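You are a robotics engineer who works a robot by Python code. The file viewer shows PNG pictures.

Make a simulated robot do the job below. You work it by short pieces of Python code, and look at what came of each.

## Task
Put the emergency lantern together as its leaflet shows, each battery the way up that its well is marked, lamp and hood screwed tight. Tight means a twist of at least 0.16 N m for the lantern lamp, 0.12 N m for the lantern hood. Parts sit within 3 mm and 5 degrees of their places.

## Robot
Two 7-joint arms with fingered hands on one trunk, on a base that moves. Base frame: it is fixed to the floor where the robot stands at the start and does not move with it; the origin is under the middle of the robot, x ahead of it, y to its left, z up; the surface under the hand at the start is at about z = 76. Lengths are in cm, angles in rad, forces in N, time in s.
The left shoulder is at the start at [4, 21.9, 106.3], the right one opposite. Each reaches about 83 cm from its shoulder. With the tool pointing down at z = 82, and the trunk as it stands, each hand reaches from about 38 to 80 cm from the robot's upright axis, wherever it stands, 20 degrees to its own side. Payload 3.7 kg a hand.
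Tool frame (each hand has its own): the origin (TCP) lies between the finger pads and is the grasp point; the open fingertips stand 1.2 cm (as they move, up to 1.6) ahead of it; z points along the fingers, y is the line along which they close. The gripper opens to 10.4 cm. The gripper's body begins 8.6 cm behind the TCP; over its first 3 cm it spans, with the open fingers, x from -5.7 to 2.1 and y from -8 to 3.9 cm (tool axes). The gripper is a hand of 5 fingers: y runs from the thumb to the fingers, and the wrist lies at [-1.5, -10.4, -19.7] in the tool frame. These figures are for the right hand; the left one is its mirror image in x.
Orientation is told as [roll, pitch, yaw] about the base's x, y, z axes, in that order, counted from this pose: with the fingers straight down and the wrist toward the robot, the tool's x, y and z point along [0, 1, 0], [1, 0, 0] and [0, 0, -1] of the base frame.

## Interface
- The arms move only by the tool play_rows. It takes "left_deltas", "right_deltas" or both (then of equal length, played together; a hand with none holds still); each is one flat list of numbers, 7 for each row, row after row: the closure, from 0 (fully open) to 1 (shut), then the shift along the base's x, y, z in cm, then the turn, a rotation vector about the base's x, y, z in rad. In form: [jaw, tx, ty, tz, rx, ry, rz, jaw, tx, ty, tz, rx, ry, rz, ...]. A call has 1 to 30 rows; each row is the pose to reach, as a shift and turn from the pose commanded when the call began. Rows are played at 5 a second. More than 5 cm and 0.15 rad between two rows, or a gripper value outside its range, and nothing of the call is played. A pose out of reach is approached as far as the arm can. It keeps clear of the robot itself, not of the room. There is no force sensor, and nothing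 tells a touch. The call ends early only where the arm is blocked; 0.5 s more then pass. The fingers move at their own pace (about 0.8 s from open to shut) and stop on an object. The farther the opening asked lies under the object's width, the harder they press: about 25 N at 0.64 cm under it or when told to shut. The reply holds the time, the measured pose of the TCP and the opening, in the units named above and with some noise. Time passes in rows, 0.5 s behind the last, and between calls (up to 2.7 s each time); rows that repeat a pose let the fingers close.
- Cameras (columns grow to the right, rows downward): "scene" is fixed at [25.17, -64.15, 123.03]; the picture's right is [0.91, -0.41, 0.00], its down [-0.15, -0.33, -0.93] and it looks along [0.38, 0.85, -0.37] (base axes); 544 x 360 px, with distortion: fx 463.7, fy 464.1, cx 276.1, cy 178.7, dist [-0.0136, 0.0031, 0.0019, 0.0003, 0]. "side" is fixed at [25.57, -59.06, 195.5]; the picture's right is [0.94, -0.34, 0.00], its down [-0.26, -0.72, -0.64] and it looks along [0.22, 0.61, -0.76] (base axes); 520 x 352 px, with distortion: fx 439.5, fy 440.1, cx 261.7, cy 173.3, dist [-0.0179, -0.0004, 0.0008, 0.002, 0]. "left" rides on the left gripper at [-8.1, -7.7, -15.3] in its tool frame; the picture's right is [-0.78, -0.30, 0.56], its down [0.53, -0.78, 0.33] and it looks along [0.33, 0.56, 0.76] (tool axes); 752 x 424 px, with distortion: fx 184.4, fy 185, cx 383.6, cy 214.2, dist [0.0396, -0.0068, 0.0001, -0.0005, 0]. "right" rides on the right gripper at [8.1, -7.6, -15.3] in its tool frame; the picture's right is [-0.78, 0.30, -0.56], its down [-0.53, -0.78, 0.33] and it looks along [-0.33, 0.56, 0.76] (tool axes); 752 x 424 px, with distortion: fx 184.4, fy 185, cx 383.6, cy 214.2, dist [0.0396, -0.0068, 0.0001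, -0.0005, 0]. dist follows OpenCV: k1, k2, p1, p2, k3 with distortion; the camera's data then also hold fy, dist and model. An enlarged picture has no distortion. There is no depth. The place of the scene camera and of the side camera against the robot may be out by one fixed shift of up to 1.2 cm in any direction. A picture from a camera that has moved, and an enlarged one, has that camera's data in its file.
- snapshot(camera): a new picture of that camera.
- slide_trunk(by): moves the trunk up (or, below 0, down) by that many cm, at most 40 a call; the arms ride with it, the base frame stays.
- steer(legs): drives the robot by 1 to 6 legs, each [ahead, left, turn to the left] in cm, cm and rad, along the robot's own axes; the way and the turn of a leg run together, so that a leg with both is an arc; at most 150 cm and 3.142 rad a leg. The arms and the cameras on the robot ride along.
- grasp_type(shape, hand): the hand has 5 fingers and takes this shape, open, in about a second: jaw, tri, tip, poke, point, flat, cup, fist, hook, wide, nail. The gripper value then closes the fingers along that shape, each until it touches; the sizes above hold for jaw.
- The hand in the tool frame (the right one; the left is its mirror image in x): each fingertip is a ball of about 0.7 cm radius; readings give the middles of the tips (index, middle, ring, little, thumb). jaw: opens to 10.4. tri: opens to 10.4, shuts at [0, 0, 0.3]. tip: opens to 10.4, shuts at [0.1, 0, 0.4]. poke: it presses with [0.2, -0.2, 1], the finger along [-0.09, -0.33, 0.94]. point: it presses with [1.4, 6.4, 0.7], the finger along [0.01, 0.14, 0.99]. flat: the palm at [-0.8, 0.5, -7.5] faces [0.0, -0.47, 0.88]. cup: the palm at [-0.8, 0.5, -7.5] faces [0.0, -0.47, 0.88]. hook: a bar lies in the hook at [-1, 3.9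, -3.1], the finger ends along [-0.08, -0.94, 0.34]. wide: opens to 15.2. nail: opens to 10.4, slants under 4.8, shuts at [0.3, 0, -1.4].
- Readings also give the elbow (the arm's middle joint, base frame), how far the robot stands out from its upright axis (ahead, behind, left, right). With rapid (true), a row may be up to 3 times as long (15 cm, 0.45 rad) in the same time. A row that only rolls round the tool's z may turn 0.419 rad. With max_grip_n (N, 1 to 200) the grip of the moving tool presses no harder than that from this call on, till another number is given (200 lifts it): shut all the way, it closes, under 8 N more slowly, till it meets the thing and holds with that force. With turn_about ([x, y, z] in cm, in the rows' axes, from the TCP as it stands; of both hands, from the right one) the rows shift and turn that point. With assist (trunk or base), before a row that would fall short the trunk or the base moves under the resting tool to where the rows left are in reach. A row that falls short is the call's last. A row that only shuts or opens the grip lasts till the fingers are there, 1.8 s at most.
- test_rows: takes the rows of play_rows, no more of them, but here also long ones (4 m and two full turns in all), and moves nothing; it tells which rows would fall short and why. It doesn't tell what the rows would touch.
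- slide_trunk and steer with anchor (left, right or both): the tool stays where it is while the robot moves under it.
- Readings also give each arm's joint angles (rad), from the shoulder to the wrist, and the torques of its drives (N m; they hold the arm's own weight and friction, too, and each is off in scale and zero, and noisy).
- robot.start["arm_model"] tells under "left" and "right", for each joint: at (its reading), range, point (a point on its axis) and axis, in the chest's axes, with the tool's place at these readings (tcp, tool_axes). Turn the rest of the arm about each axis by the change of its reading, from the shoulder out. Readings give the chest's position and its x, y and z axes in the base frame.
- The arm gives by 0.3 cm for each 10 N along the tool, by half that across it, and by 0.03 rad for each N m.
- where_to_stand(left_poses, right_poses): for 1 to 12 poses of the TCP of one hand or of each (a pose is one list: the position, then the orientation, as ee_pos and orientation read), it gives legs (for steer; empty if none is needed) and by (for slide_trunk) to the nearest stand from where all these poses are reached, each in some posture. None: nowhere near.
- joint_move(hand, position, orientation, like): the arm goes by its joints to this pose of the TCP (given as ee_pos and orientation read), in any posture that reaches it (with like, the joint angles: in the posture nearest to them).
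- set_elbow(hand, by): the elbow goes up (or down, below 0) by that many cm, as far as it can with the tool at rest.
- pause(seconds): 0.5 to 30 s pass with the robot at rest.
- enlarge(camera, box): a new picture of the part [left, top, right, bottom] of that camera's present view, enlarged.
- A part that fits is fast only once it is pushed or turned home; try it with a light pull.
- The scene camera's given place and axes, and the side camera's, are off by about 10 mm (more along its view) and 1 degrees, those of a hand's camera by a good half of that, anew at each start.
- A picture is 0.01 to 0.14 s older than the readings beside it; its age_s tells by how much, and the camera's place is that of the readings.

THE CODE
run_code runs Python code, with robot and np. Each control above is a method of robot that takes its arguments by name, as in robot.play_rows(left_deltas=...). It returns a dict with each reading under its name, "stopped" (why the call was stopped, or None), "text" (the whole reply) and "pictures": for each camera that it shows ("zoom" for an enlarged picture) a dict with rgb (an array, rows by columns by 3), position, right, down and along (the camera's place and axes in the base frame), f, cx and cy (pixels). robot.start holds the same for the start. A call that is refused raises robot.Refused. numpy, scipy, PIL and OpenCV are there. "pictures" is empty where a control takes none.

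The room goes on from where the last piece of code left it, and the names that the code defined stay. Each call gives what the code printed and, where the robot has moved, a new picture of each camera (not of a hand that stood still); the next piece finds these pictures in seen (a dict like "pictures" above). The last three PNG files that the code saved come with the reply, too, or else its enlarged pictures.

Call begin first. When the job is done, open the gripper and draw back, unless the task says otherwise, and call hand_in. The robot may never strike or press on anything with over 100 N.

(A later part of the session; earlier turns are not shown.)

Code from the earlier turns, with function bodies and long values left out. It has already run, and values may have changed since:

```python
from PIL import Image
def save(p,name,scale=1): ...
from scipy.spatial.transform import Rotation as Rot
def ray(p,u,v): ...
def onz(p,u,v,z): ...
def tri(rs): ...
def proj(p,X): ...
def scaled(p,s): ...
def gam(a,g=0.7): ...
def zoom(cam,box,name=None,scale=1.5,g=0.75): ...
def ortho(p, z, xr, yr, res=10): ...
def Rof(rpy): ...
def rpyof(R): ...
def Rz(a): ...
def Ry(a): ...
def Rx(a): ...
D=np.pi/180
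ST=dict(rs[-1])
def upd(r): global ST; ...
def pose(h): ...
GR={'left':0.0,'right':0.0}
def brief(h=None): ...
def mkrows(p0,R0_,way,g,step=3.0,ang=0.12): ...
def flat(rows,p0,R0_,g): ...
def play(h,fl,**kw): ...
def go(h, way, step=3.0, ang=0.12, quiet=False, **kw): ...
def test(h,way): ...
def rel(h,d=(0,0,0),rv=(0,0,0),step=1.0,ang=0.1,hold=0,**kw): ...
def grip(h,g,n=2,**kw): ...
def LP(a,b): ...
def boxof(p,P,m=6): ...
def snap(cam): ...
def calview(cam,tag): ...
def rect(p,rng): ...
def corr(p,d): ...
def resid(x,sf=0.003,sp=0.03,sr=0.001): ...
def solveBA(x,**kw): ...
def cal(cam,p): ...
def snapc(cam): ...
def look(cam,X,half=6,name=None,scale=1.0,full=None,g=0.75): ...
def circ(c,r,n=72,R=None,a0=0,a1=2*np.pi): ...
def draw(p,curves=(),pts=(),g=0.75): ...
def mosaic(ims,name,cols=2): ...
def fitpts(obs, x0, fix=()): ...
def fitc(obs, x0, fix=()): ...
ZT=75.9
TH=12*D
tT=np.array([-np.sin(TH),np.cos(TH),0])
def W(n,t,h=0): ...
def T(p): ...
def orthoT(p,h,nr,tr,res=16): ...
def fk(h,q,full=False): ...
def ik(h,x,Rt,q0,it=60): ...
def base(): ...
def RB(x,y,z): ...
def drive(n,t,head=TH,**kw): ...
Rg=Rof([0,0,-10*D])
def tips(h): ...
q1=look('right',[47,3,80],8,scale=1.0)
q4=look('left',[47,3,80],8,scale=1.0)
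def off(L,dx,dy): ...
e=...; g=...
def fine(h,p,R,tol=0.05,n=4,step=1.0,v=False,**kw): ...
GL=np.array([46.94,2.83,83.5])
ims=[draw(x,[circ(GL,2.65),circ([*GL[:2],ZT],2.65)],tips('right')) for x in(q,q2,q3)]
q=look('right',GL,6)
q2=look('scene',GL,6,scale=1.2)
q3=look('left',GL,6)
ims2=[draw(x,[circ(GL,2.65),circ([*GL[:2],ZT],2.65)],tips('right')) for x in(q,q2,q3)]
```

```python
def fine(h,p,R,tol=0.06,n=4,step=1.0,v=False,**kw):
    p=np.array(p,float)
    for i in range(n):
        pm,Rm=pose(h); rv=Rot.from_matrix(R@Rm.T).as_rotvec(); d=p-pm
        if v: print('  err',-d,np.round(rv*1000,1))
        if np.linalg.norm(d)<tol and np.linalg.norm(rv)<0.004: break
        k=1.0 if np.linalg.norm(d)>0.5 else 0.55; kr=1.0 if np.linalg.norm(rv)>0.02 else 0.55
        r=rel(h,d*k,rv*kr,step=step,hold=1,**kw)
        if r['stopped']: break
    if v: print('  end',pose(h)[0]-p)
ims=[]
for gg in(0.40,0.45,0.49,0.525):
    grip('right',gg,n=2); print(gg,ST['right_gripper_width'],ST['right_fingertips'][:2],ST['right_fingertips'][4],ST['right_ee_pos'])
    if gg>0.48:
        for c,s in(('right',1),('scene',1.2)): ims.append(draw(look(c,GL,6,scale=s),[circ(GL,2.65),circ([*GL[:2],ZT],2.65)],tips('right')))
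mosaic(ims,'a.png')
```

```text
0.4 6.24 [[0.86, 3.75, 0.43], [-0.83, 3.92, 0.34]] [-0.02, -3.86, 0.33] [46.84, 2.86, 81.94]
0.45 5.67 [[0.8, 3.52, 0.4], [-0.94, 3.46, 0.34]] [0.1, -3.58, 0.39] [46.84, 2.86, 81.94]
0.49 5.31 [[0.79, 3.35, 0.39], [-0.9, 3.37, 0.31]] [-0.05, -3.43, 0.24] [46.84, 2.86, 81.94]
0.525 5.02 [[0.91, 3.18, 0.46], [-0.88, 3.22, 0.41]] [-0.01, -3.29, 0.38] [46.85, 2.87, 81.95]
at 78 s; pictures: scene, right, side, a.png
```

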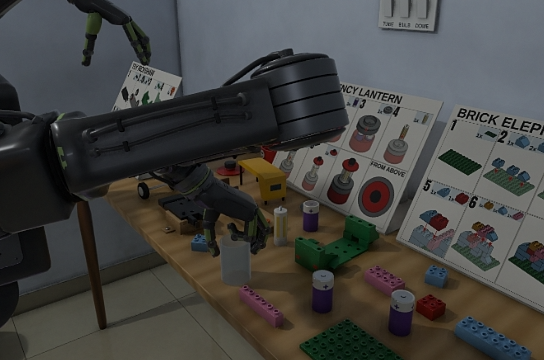

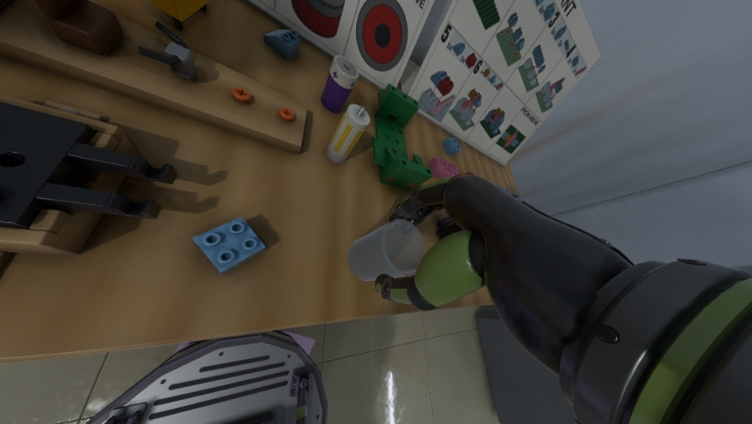

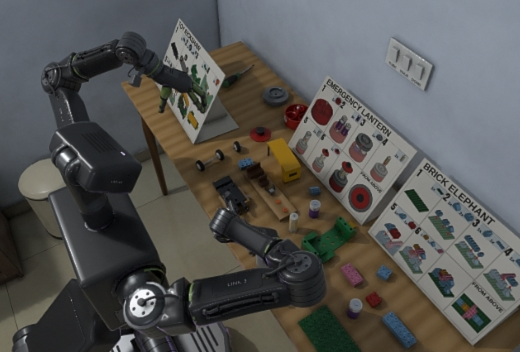

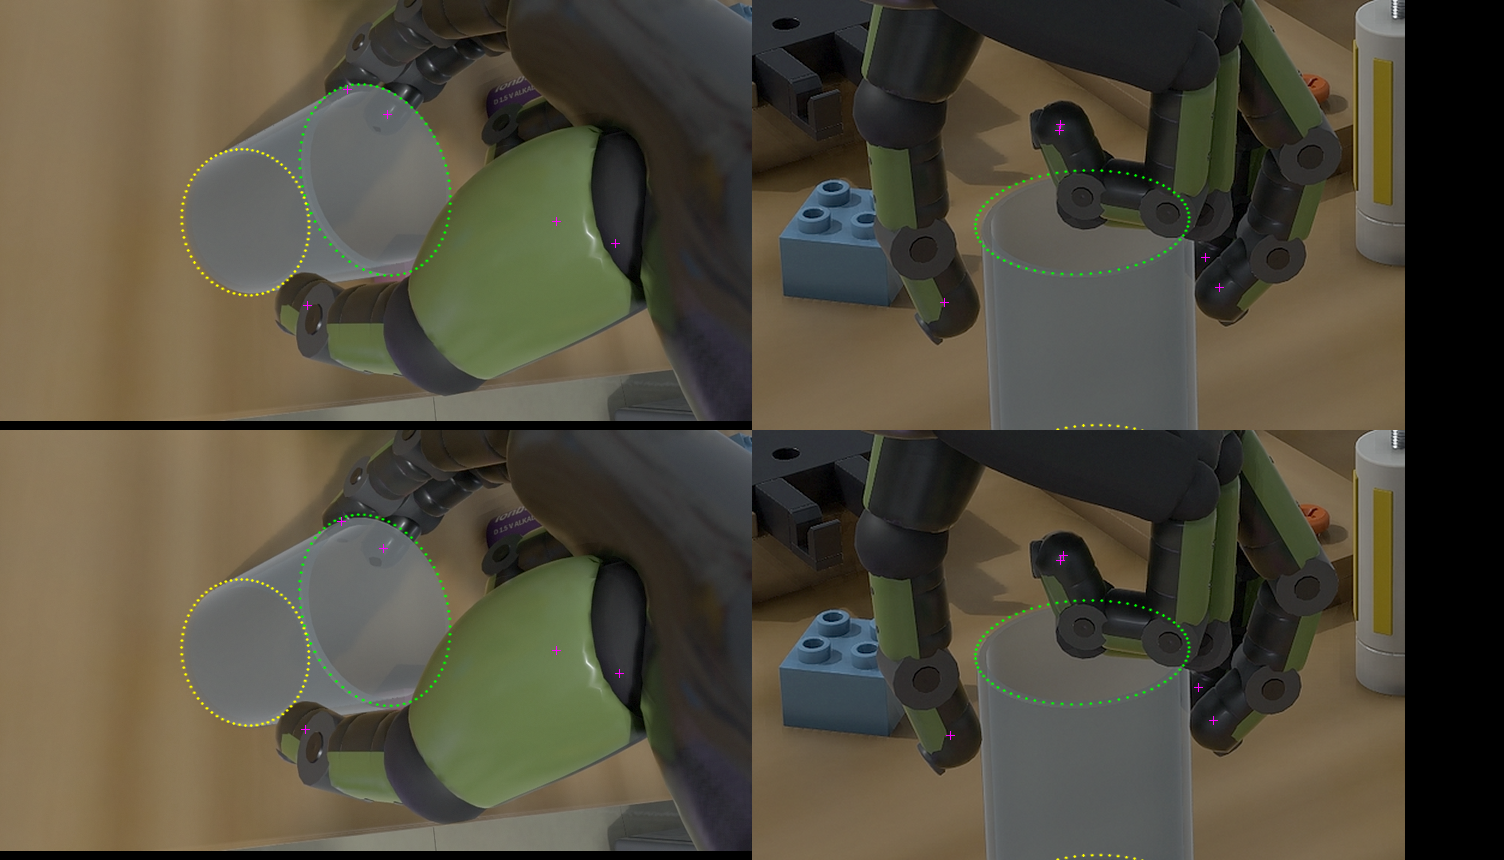

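```python
def fs(h): print(h,'g',GR[h],'w',ST[h+'_gripper_width'],'tips',ST[h+'_fingertips'][:2],ST[h+'_fingertips'][4],'pos',ST[h+'_ee_pos'])
ims=[]
grip('right',0.56,n=3); fs('right')
for c,s in(('right',1),('scene',1.2)): ims.append(draw(look(c,GL,6,scale=s),[circ(GL,2.65),circ([*GL[:2],ZT],2.65)],tips('right')))
upd(robot.pause(seconds=2)); fs('right')
for c,s in(('right',1),('scene',1.2)): ims.append(draw(look(c,GL,6,scale=s),[circ(GL,2.65),circ([*GL[:2],ZT],2.65)],tips('right')))
mosaic(ims,'a.png')
```

```text
right g 0.56 w 4.77 tips [[0.94, 3.0, 0.49], [-0.86, 3.1, 0.41]] [0.08, -3.23, 0.31] pos [46.84, 2.86, 81.94]
right g 0.56 w 4.68 tips [[0.95, 3.01, 0.36], [-0.79, 3.12, 0.37]] [-0.12, -3.26, 0.32] pos [46.84, 2.86, 81.94]
at 81 s; pictures: scene, right, side, a.png
```

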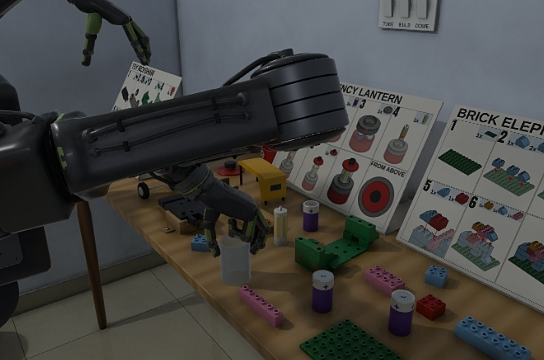

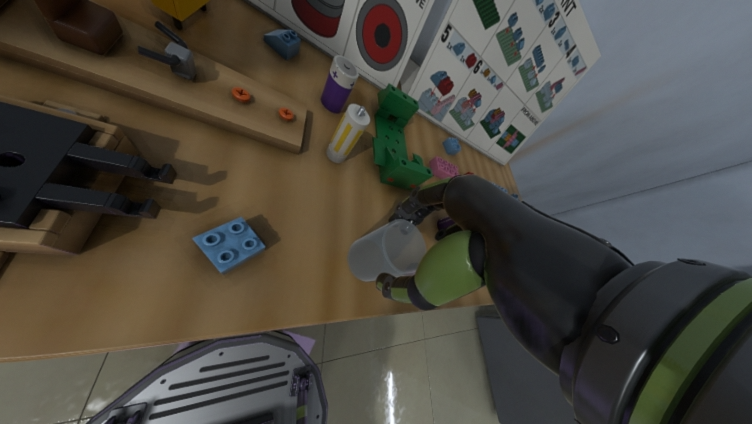

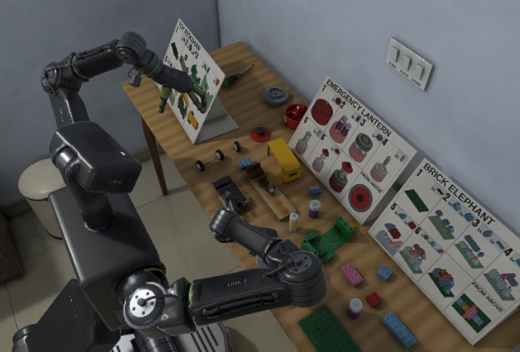

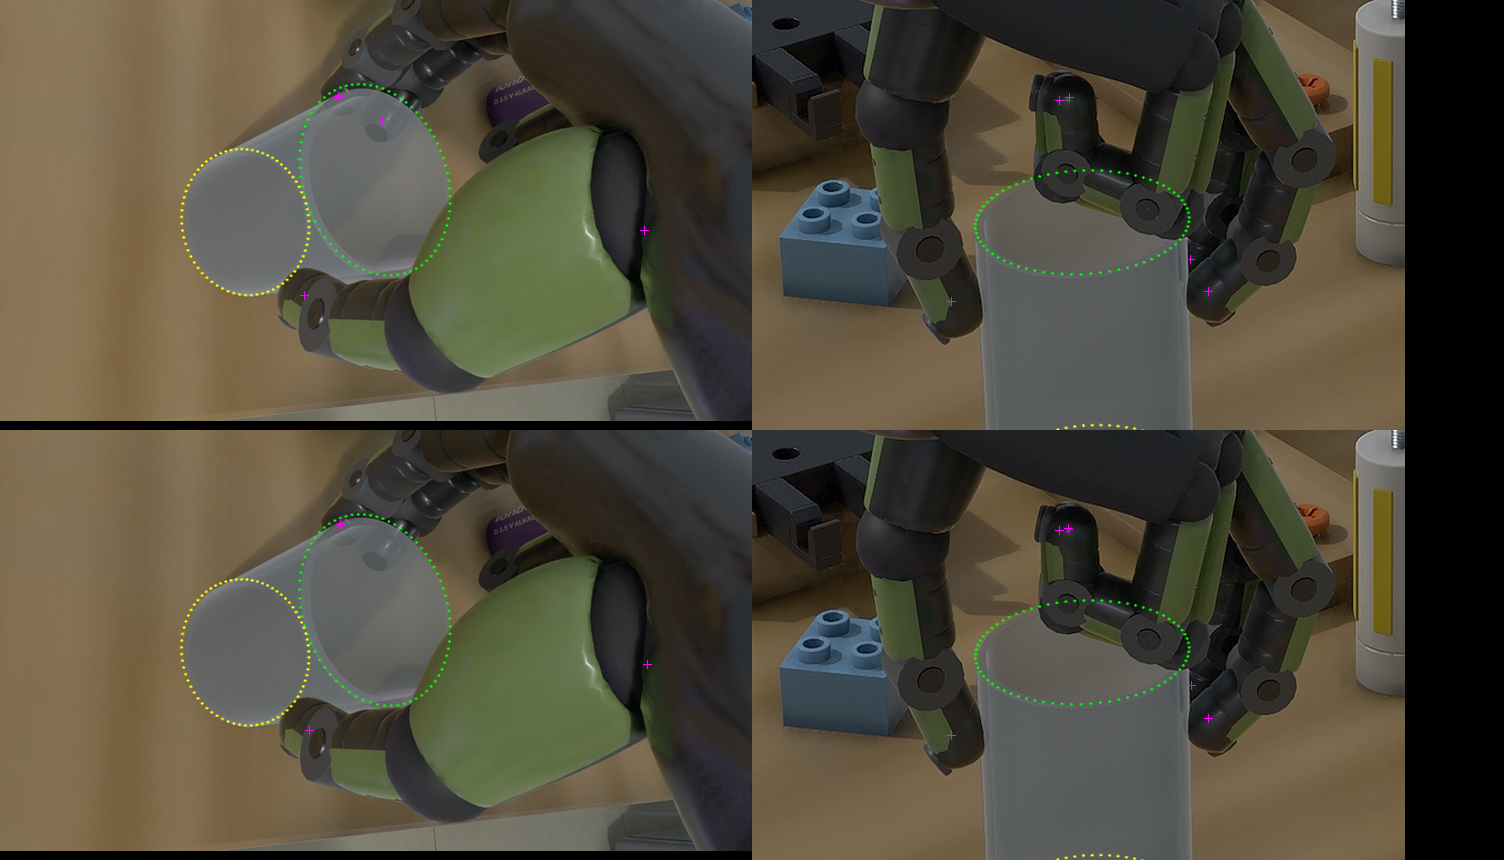

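```python
def inhand(h,X,Rw=np.eye(3)):
    p,R=pose(h); return R.T@(np.array(X)-p),R.T@Rw
def fromhand(h,x):
    p,R=pose(h); return p+R@x
gin,_=inhand('right',GL); gb,_=inhand('right',[*GL[:2],ZT])
rel('right',(0,0,1.5),step=0.5); fs('right')
ims=[]
for c,s in(('right',1),('scene',1.2)): ims.append(draw(look(c,GL,7,scale=s),[circ(fromhand('right',gin),2.65),circ(fromhand('right',gb),2.65)],tips('right')))
mosaic(ims,'a.png')
```

```text
right g 0.56 w 4.61 tips [[0.9, 3.02, 0.41], [-0.79, 3.12, 0.37]] [-0.01, -3.2, 0.25] pos [46.89, 2.84, 83.43]
at 82 s; pictures: scene, right, side, a.png
```

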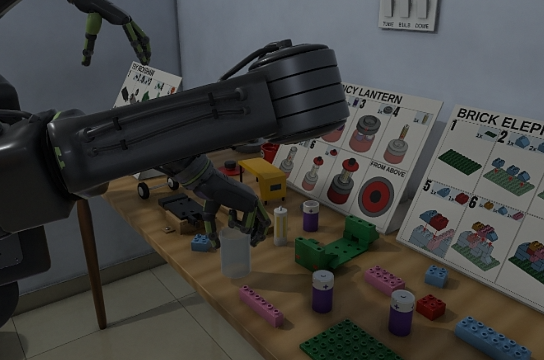

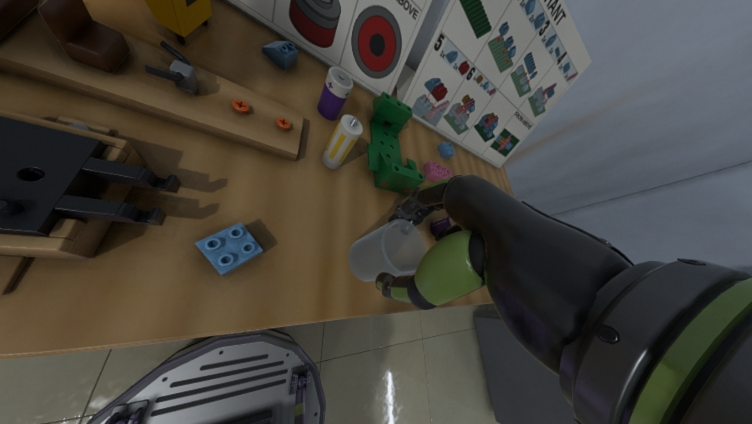

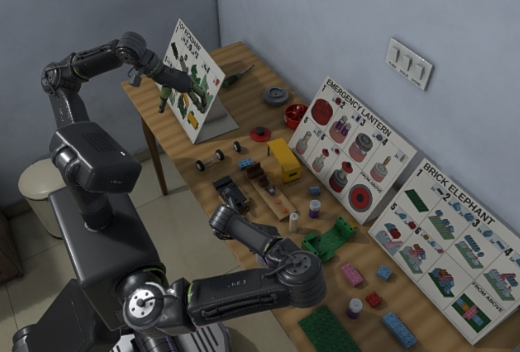

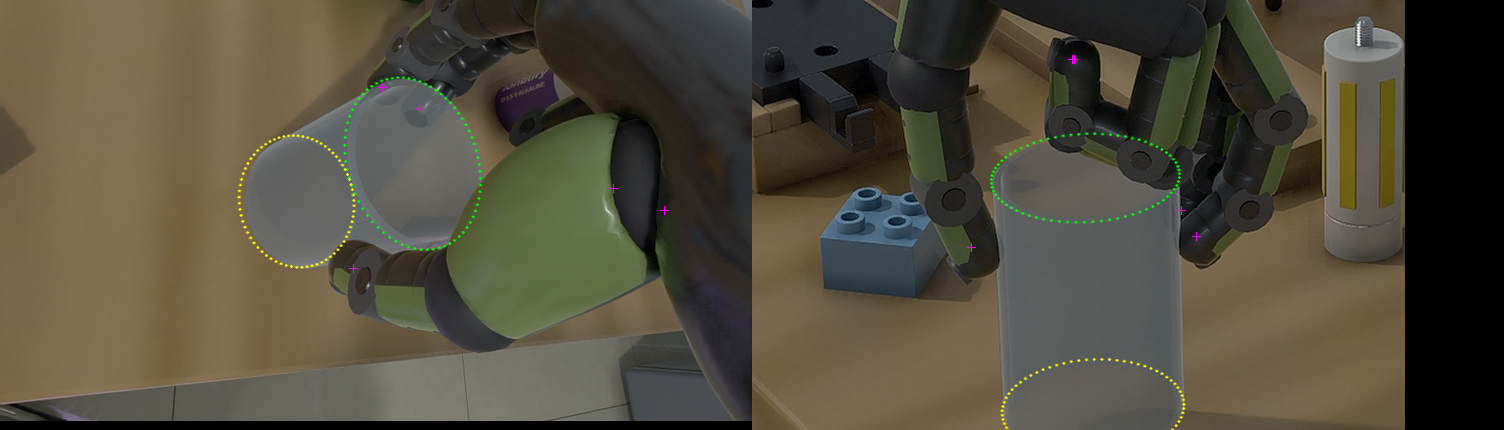

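```python
hG=81.94-ZT
p_,R_=pose('right')
go('right',[([p_[0]+1,p_[1],ZT+hG+9],Rg),(W(73.5,-20.3,hG+9),Rg)],step=2.0)
fs('right')
fine('right',W(73.5,-20.3,hG+3),Rg,step=1.5)
ims=[]
for c,s in(('right',1),('scene',1.2),('side',1.2),('left',1)): ims.append(draw(look(c,fromhand('right',gb)+[0,0,2],9,scale=s),[circ(fromhand('right',gin),2.65),circ(fromhand('right',gb),2.65),circ(W(73.5,-20.3),2.65)],tips('right')))
mosaic(ims,'a.png'); fs('right')
```

```text
right pos [76.3, -4.7, 90.76] rpy [-0.1  0.2 -9.7] w 4.61 q [ 1.83  0.56 -1.88  1.25 -1.9   1.18 -1.96] elb [45.16, -25.08, 113.15]
right g 0.56 w 4.61 tips [[0.9, 3.02, 0.41], [-0.79, 3.12, 0.37]] [-0.01, -3.2, 0.25] pos [76.3, -4.7, 90.76]
right g 0.56 w 4.72 tips [[0.79, 3.0, 0.36], [-0.79, 3.12, 0.37]] [-0.01, -3.2, 0.25] pos [76.21, -4.6, 84.96]
at 91 s; pictures: scene, right, side, a.png
```

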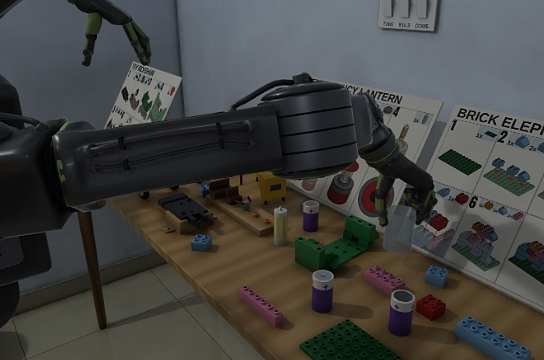

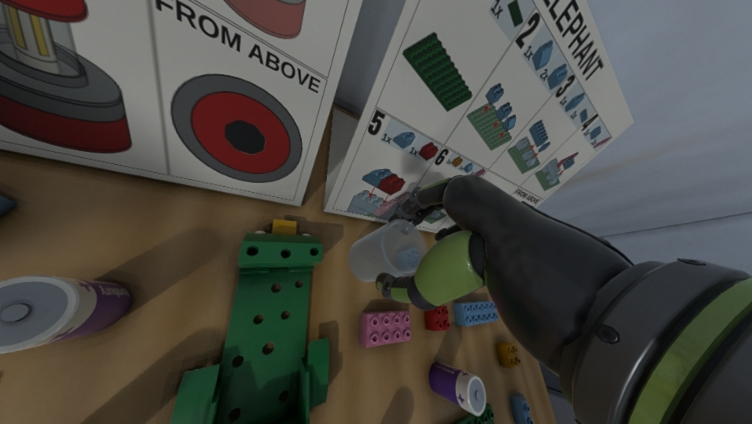

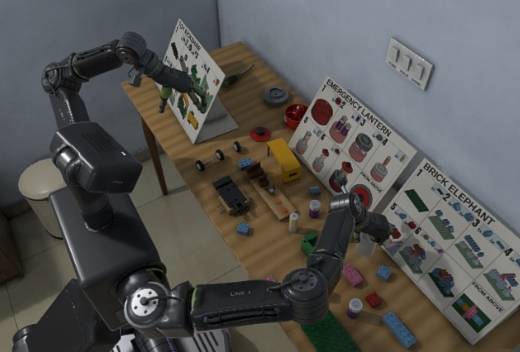

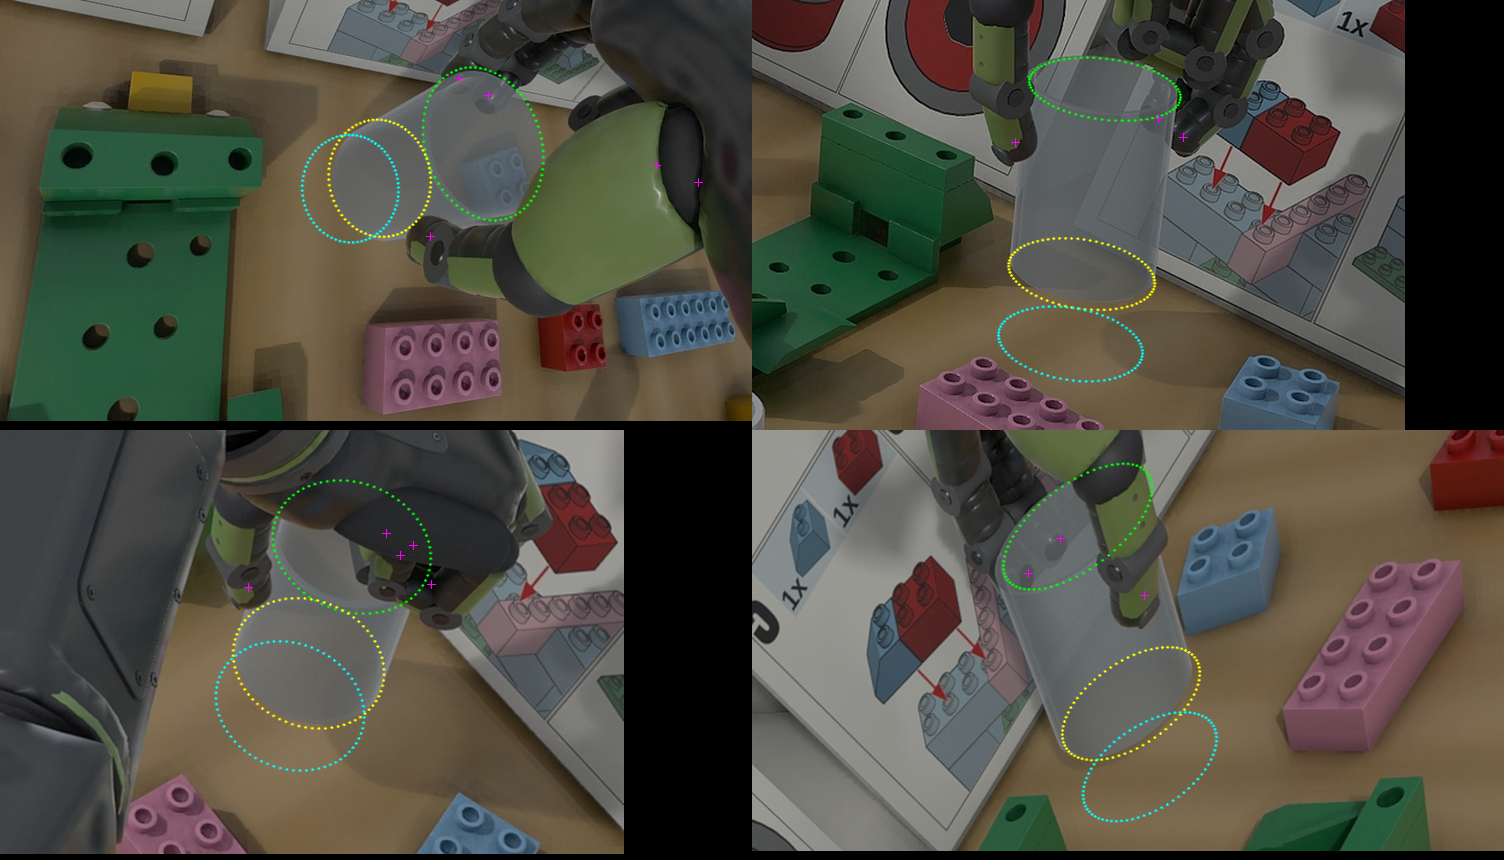

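```python
p_,R_=pose('right'); rel('right',(0,0,ZT+hG-0.08-p_[2]),step=0.5,hold=1); fs('right')
for gg in(0.5,0.42,0.33): grip('right',gg,n=1)
GL=fromhand('right',gin); print(GL)
rel('right',(0,0,5),step=1.5)
ims=[draw(look(c,GL-[0,0,3],8,scale=s),[circ(GL,2.65),circ([*GL[:2],ZT],2.65)]) for c,s in(('right',1),('scene',1.2))]
mosaic(ims,'a.png')
go('right',[(W(68,-20,20),Rg),(W(50,-10,28),Rof([0,0,TH]))])
# plan the stand for the base
for n_,t_ in[(20,40),(24,40),(26,40),(24,35)]:
  for nm,X in[('base',[79.6,56.9,82]),('cover',[76.45,72.8,78]),('hood',[63.64,54.94,78])]:
    for yaw in(15,35):
      for cz in (106,):
        x=Rz(-TH)@(np.array(X)-W(n_,t_,cz-ZT)); q,ok=ik('right',x,Rof([0,0,yaw*D]),[1.8,0.5,-1.9,1.3,-1.9,1.2,-1.9]); print(n_,t_,nm,yaw,x,ok,q)
```

```text
right g 0.56 w 4.75 tips [[0.9, 3.02, 0.41], [-0.77, 3.1, 0.26]] [-0.01, -3.2, 0.25] pos [76.21, -4.49, 81.74]
[76.33 -4.52 83.29]
right pos [50.84, 0.85, 103.67] rpy [ 0.  -0.2 12.1] w 6.92 q [ 2.23  0.75 -1.7   2.11 -1.63  1.47 -1.78] elb [38.69, -32.05, 120.91]
20 40 base 15 [ 69.69  -0.89 -24.  ] True [ 1.56  0.03 -1.78  0.69 -1.73  0.85 -2.62]
20 40 base 35 [ 69.69  -0.89 -24.  ] False [ 1.63  0.14 -1.93  0.78 -1.43  0.69 -2.96]
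20 40 cover 15 [ 69.92  15.31 -28.  ] False [ 1.43 -0.36 -1.74  0.32 -1.88  0.76 -2.52]
20 40 cover 35 [ 69.92  15.31 -28.  ] False [ 1.47 -0.34 -1.94  0.32 -1.44  0.64 -2.96]
20 40 hood 15 [ 53.67   0.51 -28.  ] True [ 1.65  0.3  -1.95  1.63 -2.19  0.97 -1.78]
20 40 hood 35 [ 53.67   0.51 -28.  ] True [ 1.64  0.37 -1.93  1.59 -2.03  0.75 -2.25]
24 40 base 15 [ 65.69  -0.89 -24.  ] True [ 1.62  0.16 -1.84  1.04 -1.85  0.87 -2.34]
24 40 base 35 [ 65.69  -0.89 -24.  ] True [ 1.57  0.2  -1.75  0.96 -1.59  0.79 -2.95]
24 40 cover 15 [ 65.92  15.31 -28.  ] False [ 1.4  -0.36 -1.57  0.4  -2.08  0.87 -2.47]
24 40 cover 35 [ 65.92  15.31 -28.  ] False [ 1.43 -0.29 -1.76  0.39 -1.57  0.75 -2.91]
24 40 hood 15 [ 49.67   0.51 -28.  ] True [ 1.67  0.32 -1.96  1.79 -2.25  1.04 -1.64]
24 40 hood 35 [ 49.67   0.51 -28.  ] True [ 1.65  0.41 -1.95  1.77 -2.15  0.8  -2.08]
26 40 base 15 [ 63.69  -0.89 -24.  ] True [ 1.65  0.21 -1.86  1.17 -1.9   0.88 -2.24]
26 40 base 35 [ 63.69  -0.89 -24.  ] True [ 1.6   0.25 -1.79  1.1  -1.64  0.77 -2.82]
26 40 cover 15 [ 63.92  15.31 -28.  ] False [ 1.4  -0.36 -1.57  0.45 -2.1   0.92 -2.43]
26 40 cover 35 [ 63.92  15.31 -28.  ] False [ 1.45 -0.34 -1.78  0.39 -1.57  0.76 -2.96]
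26 40 hood 15 [ 47.67   0.51 -28.  ] True [ 1.67  0.33 -1.97  1.86 -2.28  1.09 -1.59]
26 40 hood 35 [ 47.67   0.51 -28.  ] True [ 1.66  0.42 -1.95  1.85 -2.21  0.84 -2.01]
24 35 base 15 [ 65.69   4.11 -24.  ] True [ 1.6   0.02 -1.82  0.9  -1.84  0.89 -2.34]
24 35 base 35 [ 65.69   4.11 -24.  ] True [ 1.56  0.05 -1.74  0.83 -1.6   0.81 -2.92]
24 35 cover 15 [ 65.92  20.31 -28.  ] False [ 1.42 -0.36 -1.68  0.45 -2.07  0.84 -2.31]
24 35 cover 35 [ 65.92  20.31 -28.  ] False [ 1.43 -0.36 -1.74  0.39 -1.69  0.7  -2.87]
24 35 hood 15 [ 49.67   5.51 -28.  ] True [ 1.67  0.17 -1.95  1.68 -2.21  1.06 -1.62]
24 35 hood 35 [ 49.67   5.51 -28.  ] True [ 1.65  0.26 -1.94  1.67 -2.14  0.83 -2.03]
at 99 s; pictures: scene, right, side, a.png
```

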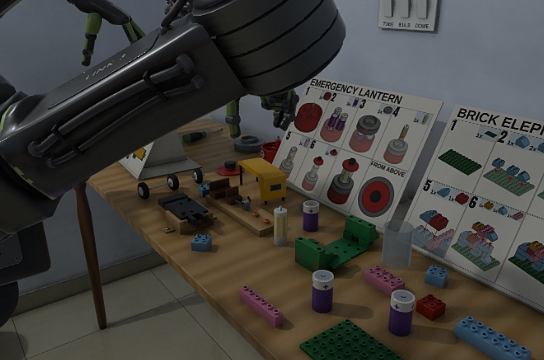

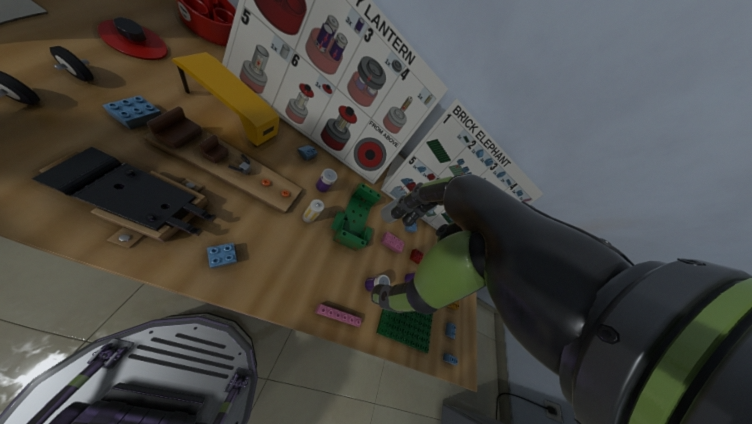

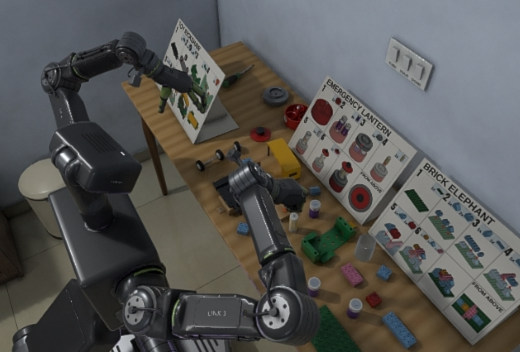

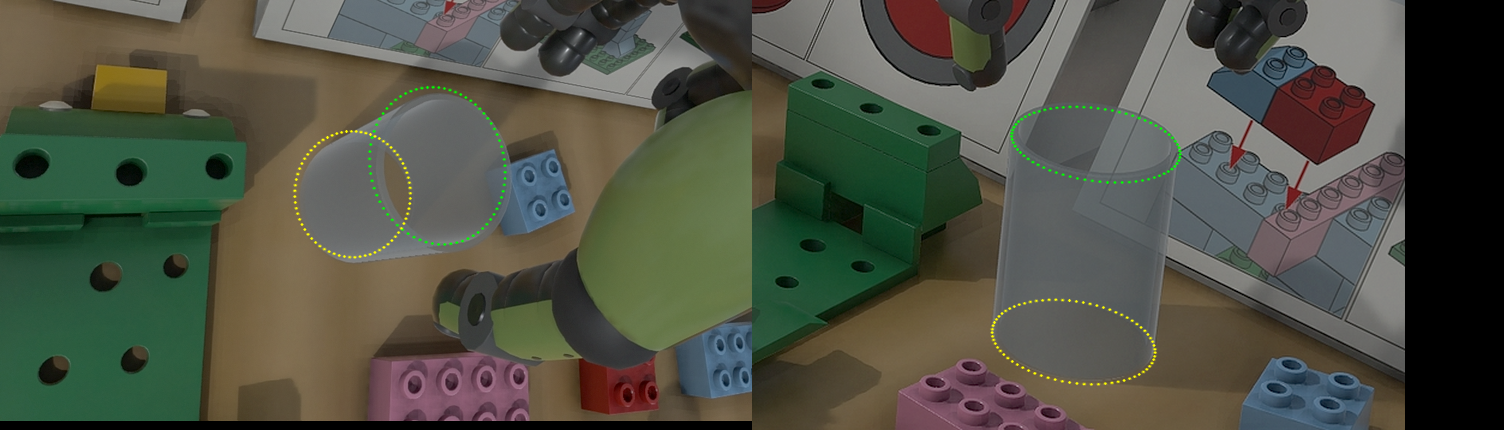

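```python
pc=snapc('scene'); psd=snapc('side'); b=base()
for uv in[(50,272),(16,300),(0,322)]:
    o,d=ray(pc,*uv)
    for yy in(-12,0,12):
        s=(yy-(o-np.array([b[0],b[1],0]))@tT)/(d@tT); X=o+s*d; print(uv,yy,Rz(-b[2])@(X-[b[0],b[1],0]))
zoom('side',[0,130,260,352],'a.png',2)
zoom('scene',[0,170,150,360],'b.png',1.5)
zoom('left',[500,150,752,424],'c.png',1.3)
```

```text
(50, 272) -12 [  9.43 -12.01  89.32]
(50, 272) 0 [10.79 -0.02 82.54]
(50, 272) 12 [12.15 11.98 75.76]
(16, 300) -12 [  5.   -12.01  86.86]
(16, 300) 0 [ 5.46 -0.01 79.58]
(16, 300) 12 [ 5.92 11.99 72.29]
(0, 322) -12 [  2.76 -12.    84.51]
(0, 322) 0 [ 2.76 -0.   76.74]
(0, 322) 12 [ 2.76 12.   68.98]
at 99 s; pictures: a.png, b.png, c.png
```

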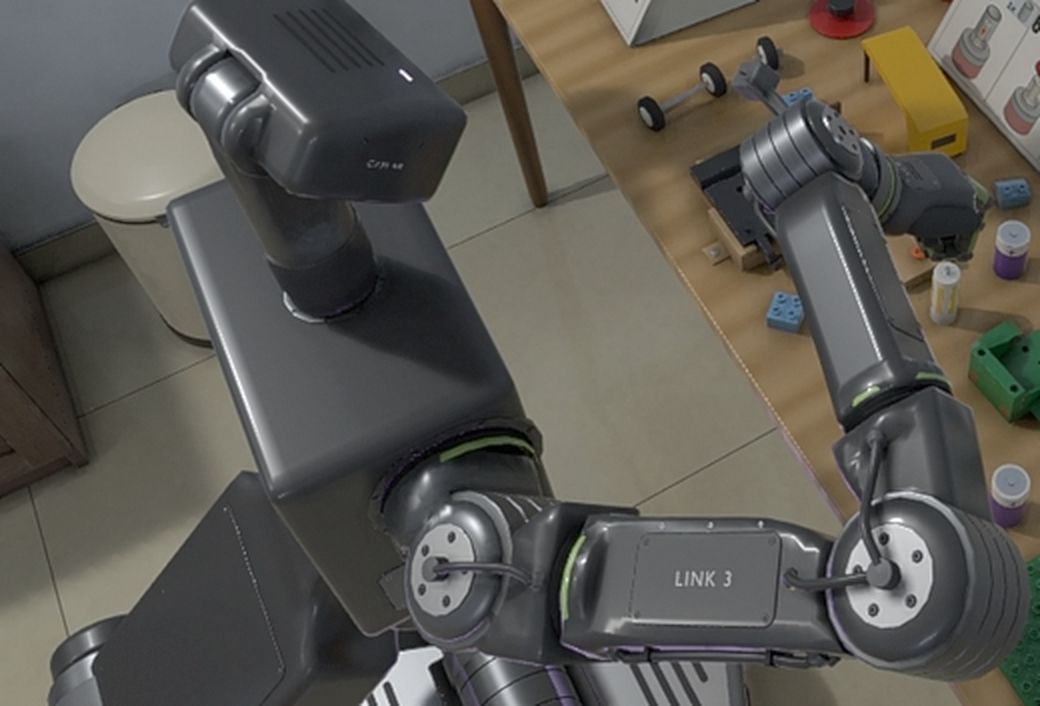

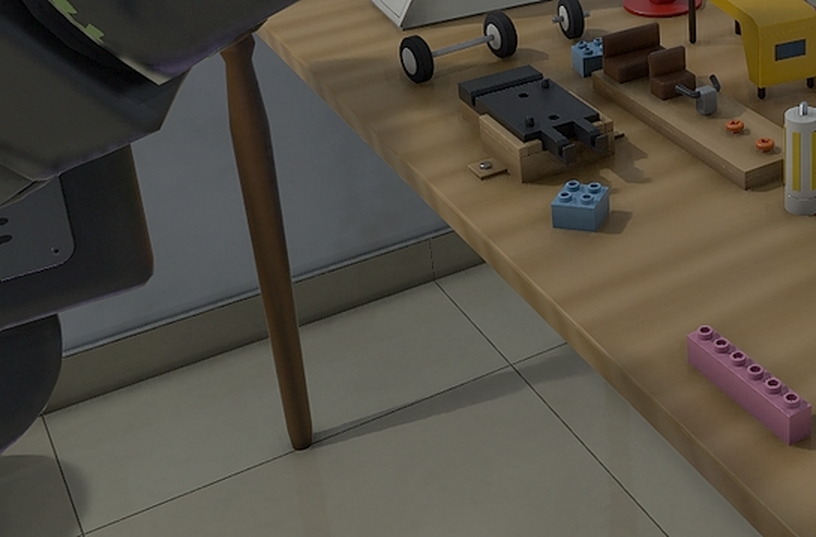

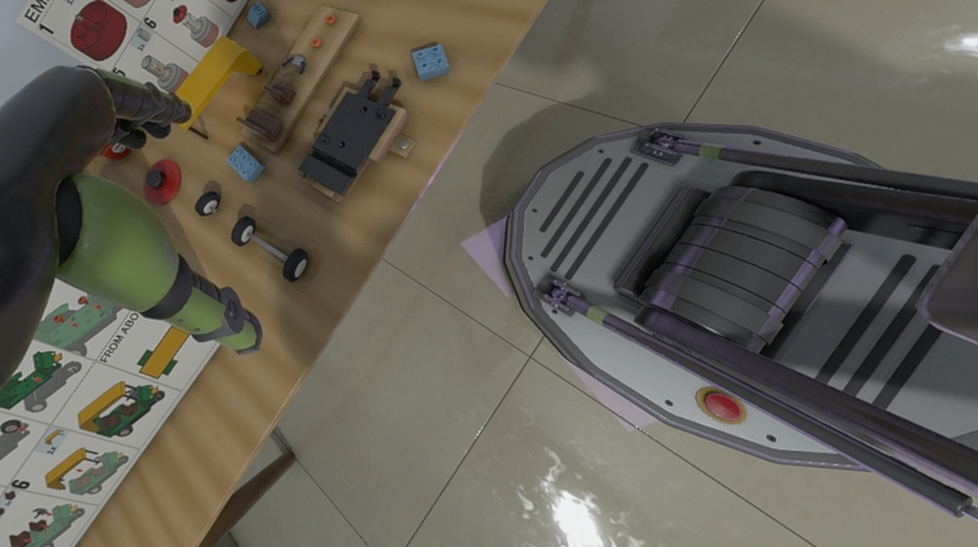

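```python
print('bin',T(onz(psd,52,215,0)))
go('left',[(RB(28,28,118),Rof([0,0,TH-0.5]))])
go('right',[(RB(40,-15,104),Rof([0,0,TH]))])
drive(12,42)
```

```text
bin [-14.86 111.89 -75.9 ]
left pos [28.56, 37.06, 118.06] rpy [ -0.1   0.  -16.7] w 10.37 q [-0.07  1.92  1.1   1.97  2.22 -1.63  0.35] elb [1.52, 55.51, 118.9]
right pos [49.53, -2.22, 104.07] rpy [ 0.1 -0.3 12.1] w 6.92 q [ 2.25  0.87 -1.67  2.19 -1.6   1.49 -1.81] elb [36.89, -35.1, 120.13]
drive None [ 3.35 45.19  0.19] [12.67 43.51] [47.5, 39.9, 58.8, 51.0]
at 105 s; pictures: scene, right, left, side
```

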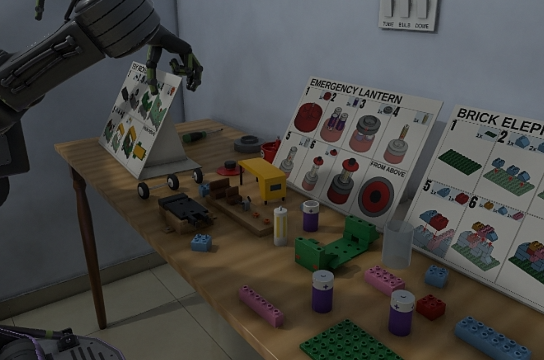

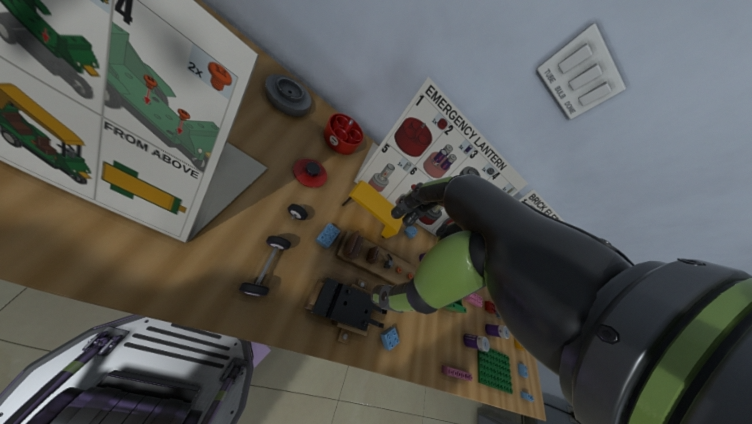

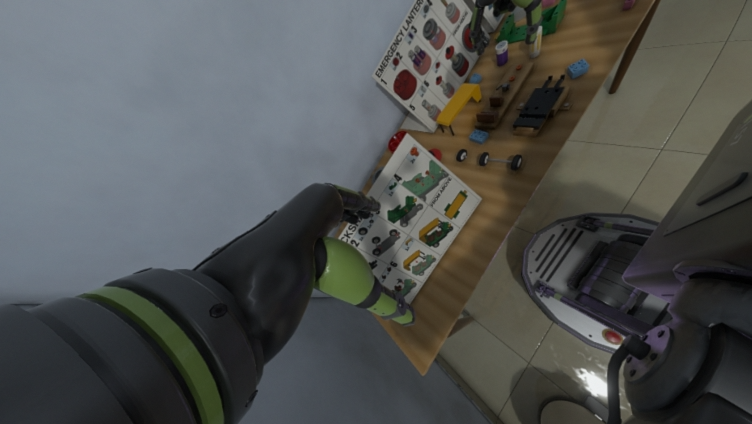

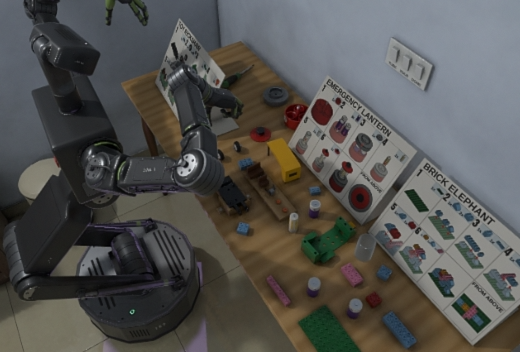

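```python
c={k:cal(k,seen[k]) for k in seen}
X,e=tri([ray(c['right'],258,53),ray(c['left'],406,132),ray(c['side'],224,75)]); print('rick TR',T(X),e)
X,e=tri([ray(c['right'],430,78),ray(c['left'],372,76),ray(c['side'],329,75)]); print('lant TL',T(X),e)
print('wall',T(onz(c['left'],315,298,0)),T(onz(c['left'],424,376,ZT)),T(onz(c['left'],440,357,0)))
go('right',[(RB(42,-18,106),Rof([0,0,TH]))])
drive(22.5,43,TH+10*D); brief()
BS=np.array([79.62,56.9,ZT])
Rb=Rof([0,0,25*D])
print(test('right',[(BS+[-6,-3,28],Rb),(BS+[0,0,18],Rb),(BS+[0,0,6],Rb)]))
```

```text
rick TR [63.99 47.98 26.98] [0.06, 0.25, 0.28]
lant TL [94.41 29.78 26.55] [0.1, 0.13, 0.05]
wall [162.59 178.56 -75.9 ] [38.24 98.38  0.  ] [ 46.66 123.76 -75.9 ]
right pos [48.11, 35.29, 106.05] rpy [ 0.1 -0.1 11.9] w 6.92 q [ 2.25  0.92 -1.66  2.09 -1.58  1.5  -1.99] elb [31.53, 3.63, 119.1]
drive None [12.94 46.95  0.38] [22.42 43.23] [49.5, 39.9, 58.4, 52.4]
left pos [28.9, 82.67, 118.06] rpy [-0.2  0.  -7.3] w 10.37 q [-0.07  1.92  1.1   1.97  2.22 -1.63  0.35] elb [-0.68, 96.43, 118.53]
right pos [58.98, 45.45, 106.05] rpy [ 0.1 -0.2 22.6] w 6.92 q [ 2.25  0.92 -1.66  2.1  -1.58  1.5  -1.98] elb [48.63, 11.56, 119.11]
every row is in reach
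right fingertips at the last pose, as now bent (base frame): [[83.0, 59.6, 81.4], [83.7, 58.0, 81.4], [80.0, 54.4, 87.4], [80.4, 53.4, 88.0], [75.7, 55.1, 81.5]]
at 108 s; pictures: scene, right, left, side
```

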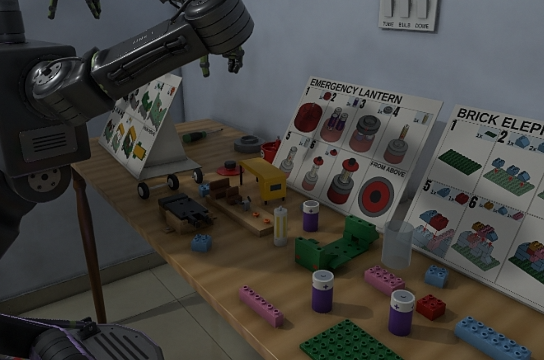

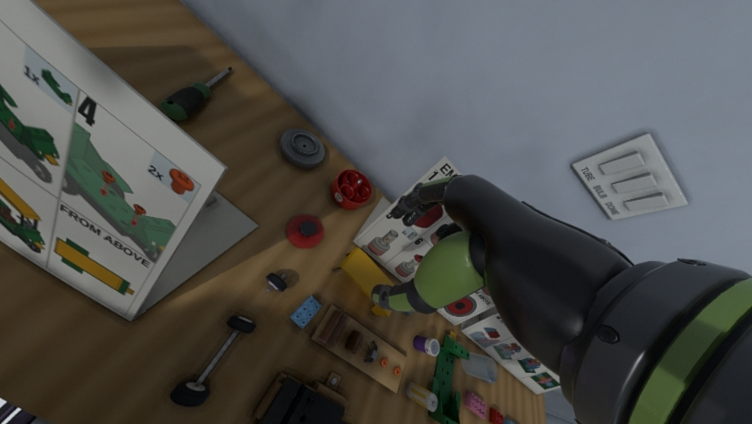

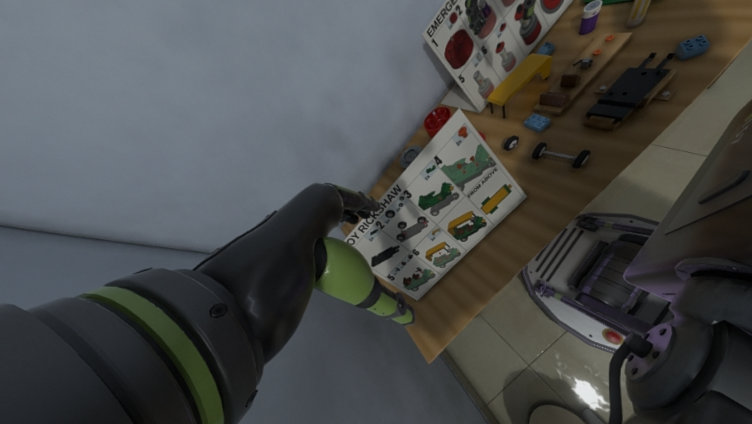

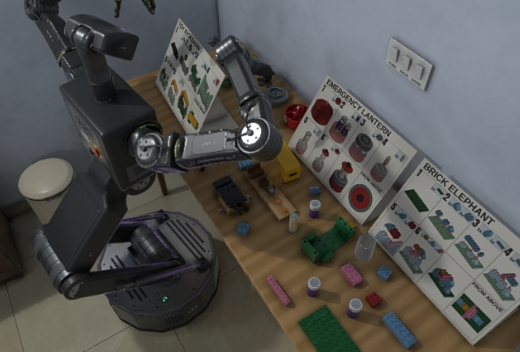

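```python
grip('right',0.65)
go('right',[(BS+[-6,-3,28],Rb),(BS+[0,0,16],Rb)],step=2.5)
qa=look('right',BS+[0,0,4],7,scale=1.5); qb=look('side',BS+[0,0,4],7,scale=1.5)
def basecurves(c): 
    c=np.array([c[0],c[1],ZT]); return [circ(c+[0,0,4.8],5.15),circ(c+[0,0,6.86],0.75,24),circ(c+[0,0,8.1],0.3,12)]
Image.fromarray(draw(qa,basecurves(BS))).save('a.png'); Image.fromarray(draw(qb,basecurves(BS))).save('b.png')
```

```text
right pos [79.56, 57.06, 91.67] rpy [-0.1  0.1 25.3] w 3.78 q [ 1.81  0.49 -1.8   1.24 -1.78  1.03 -2.35] elb [55.93, 26.31, 112.38]
at 112 s; pictures: scene, right, side, a.png, b.png
```

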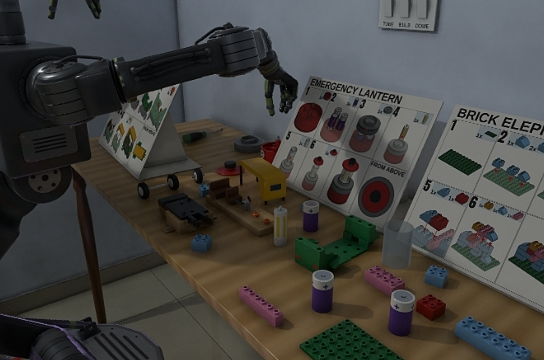

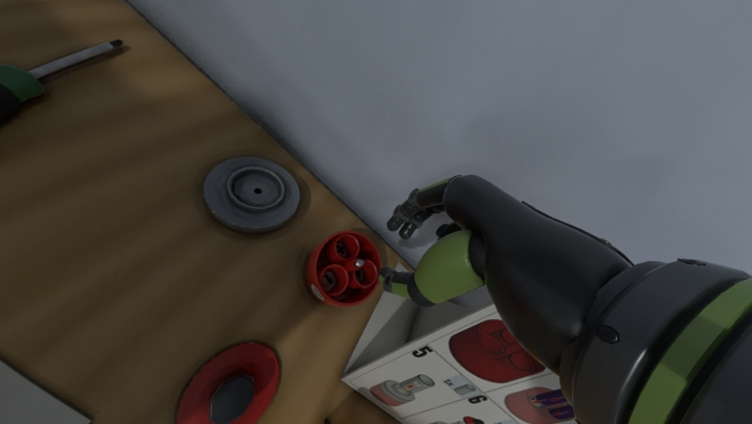

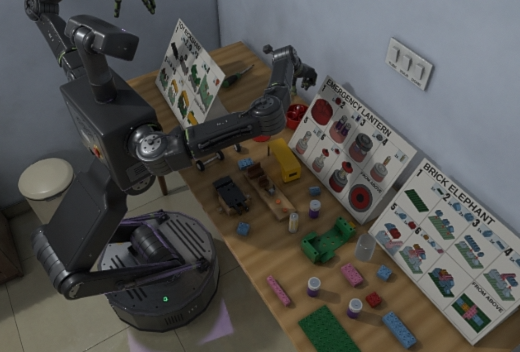

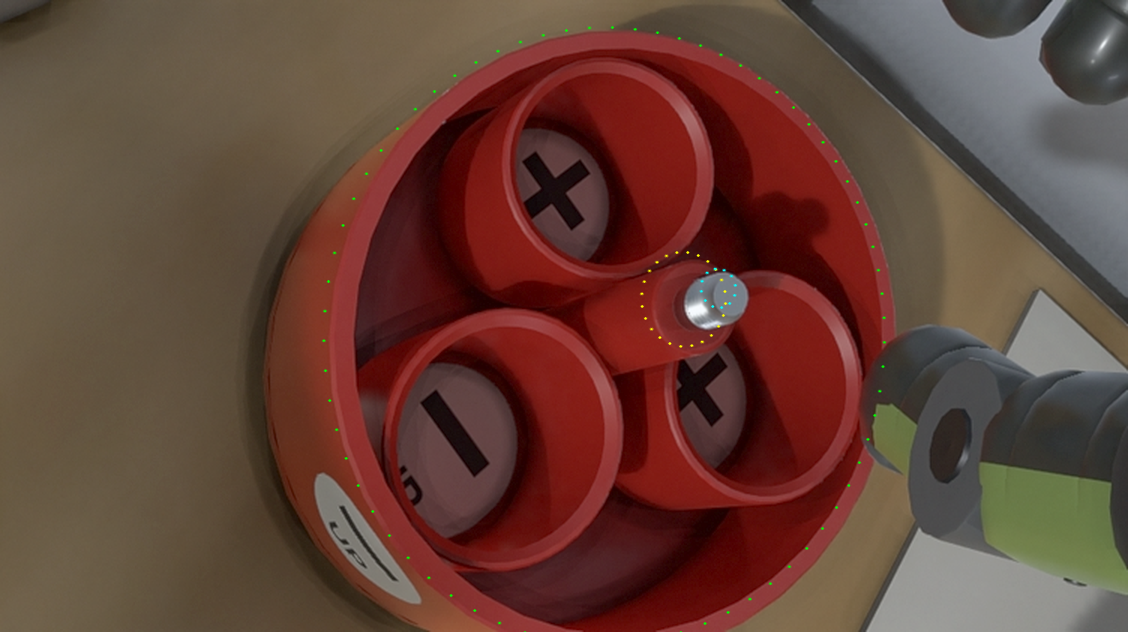

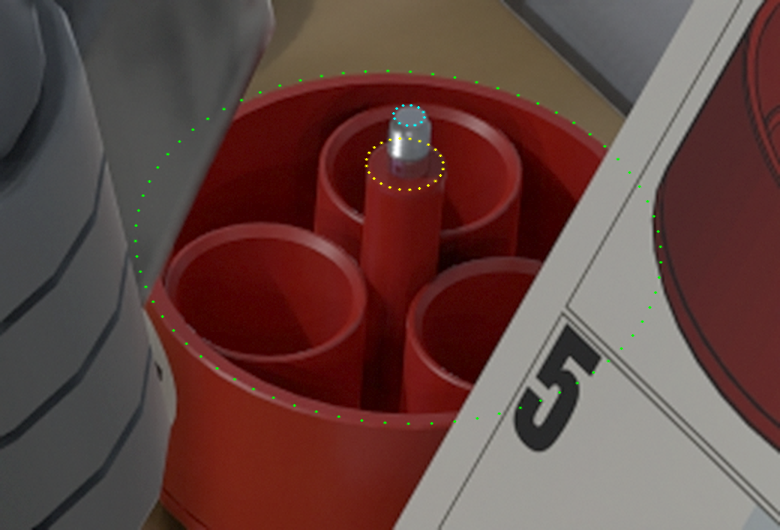

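```python
Xs=onz(qa,730,297,ZT+8.1); print(Xs)
BSr=np.array([Xs[0],Xs[1],ZT]); tg=BSr-0.14*Rb[:,1]
fine('right',tg+[0,0,10],Rb,step=2)
fine('right',tg+[0,0,6.15],Rb,step=1,v=True)
ims=[]
for gg in(0.75,0.82,0.87):
    grip('right',gg,n=2); fs('right')
for c,s in(('right',1),('scene',1.2)): ims.append(draw(look(c,BS+[0,0,6],5,scale=s),basecurves(BSr),tips('right')))
grip('right',0.93,n=3,max_grip_n=12); fs('right')
for c,s in(('right',1),('scene',1.2)): ims.append(draw(look(c,BS+[0,0,6],5,scale=s),basecurves(BSr),tips('right')))
mosaic(ims,'a.png')
```

```text
[79.69 56.66 84.  ]
  err [0.1  0.04 3.98] [-7.6 -0.2 -1.7]
  err [-0.15 -0.04  0.09] [ 1.9  5.3 -4.7]
  err [-0.14 -0.01  0.04] [-0.6 -3.6  4.3]
  err [-0.1  -0.09  0.02] [-0.6 -3.6  4.3]
  end [-0.06 -0.08 -0.  ]
right g 0.75 w 2.75 tips [[0.91, 2.06, 0.48], [-0.84, 2.04, 0.24]] [-0.02, -2.01, 0.21] pos [79.5, 56.53, 82.03]
right g 0.82 w 1.71 tips [[0.8, 1.62, 0.36], [-0.89, 1.54, 0.42]] [-0.01, -1.45, 0.29] pos [79.59, 56.64, 82.04]
right g 0.87 w 1.57 tips [[0.88, 1.43, 0.41], [-0.97, 1.28, 0.22]] [-0.05, -1.05, 0.21] pos [79.57, 56.63, 82.02]
right g 0.93 w 1.22 tips [[0.87, 1.26, 0.38], [-0.91, 1.09, 0.36]] [0.0, -0.94, 0.22] pos [79.59, 56.63, 82.03]
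at 123 s; pictures: scene, right, side, a.png
```

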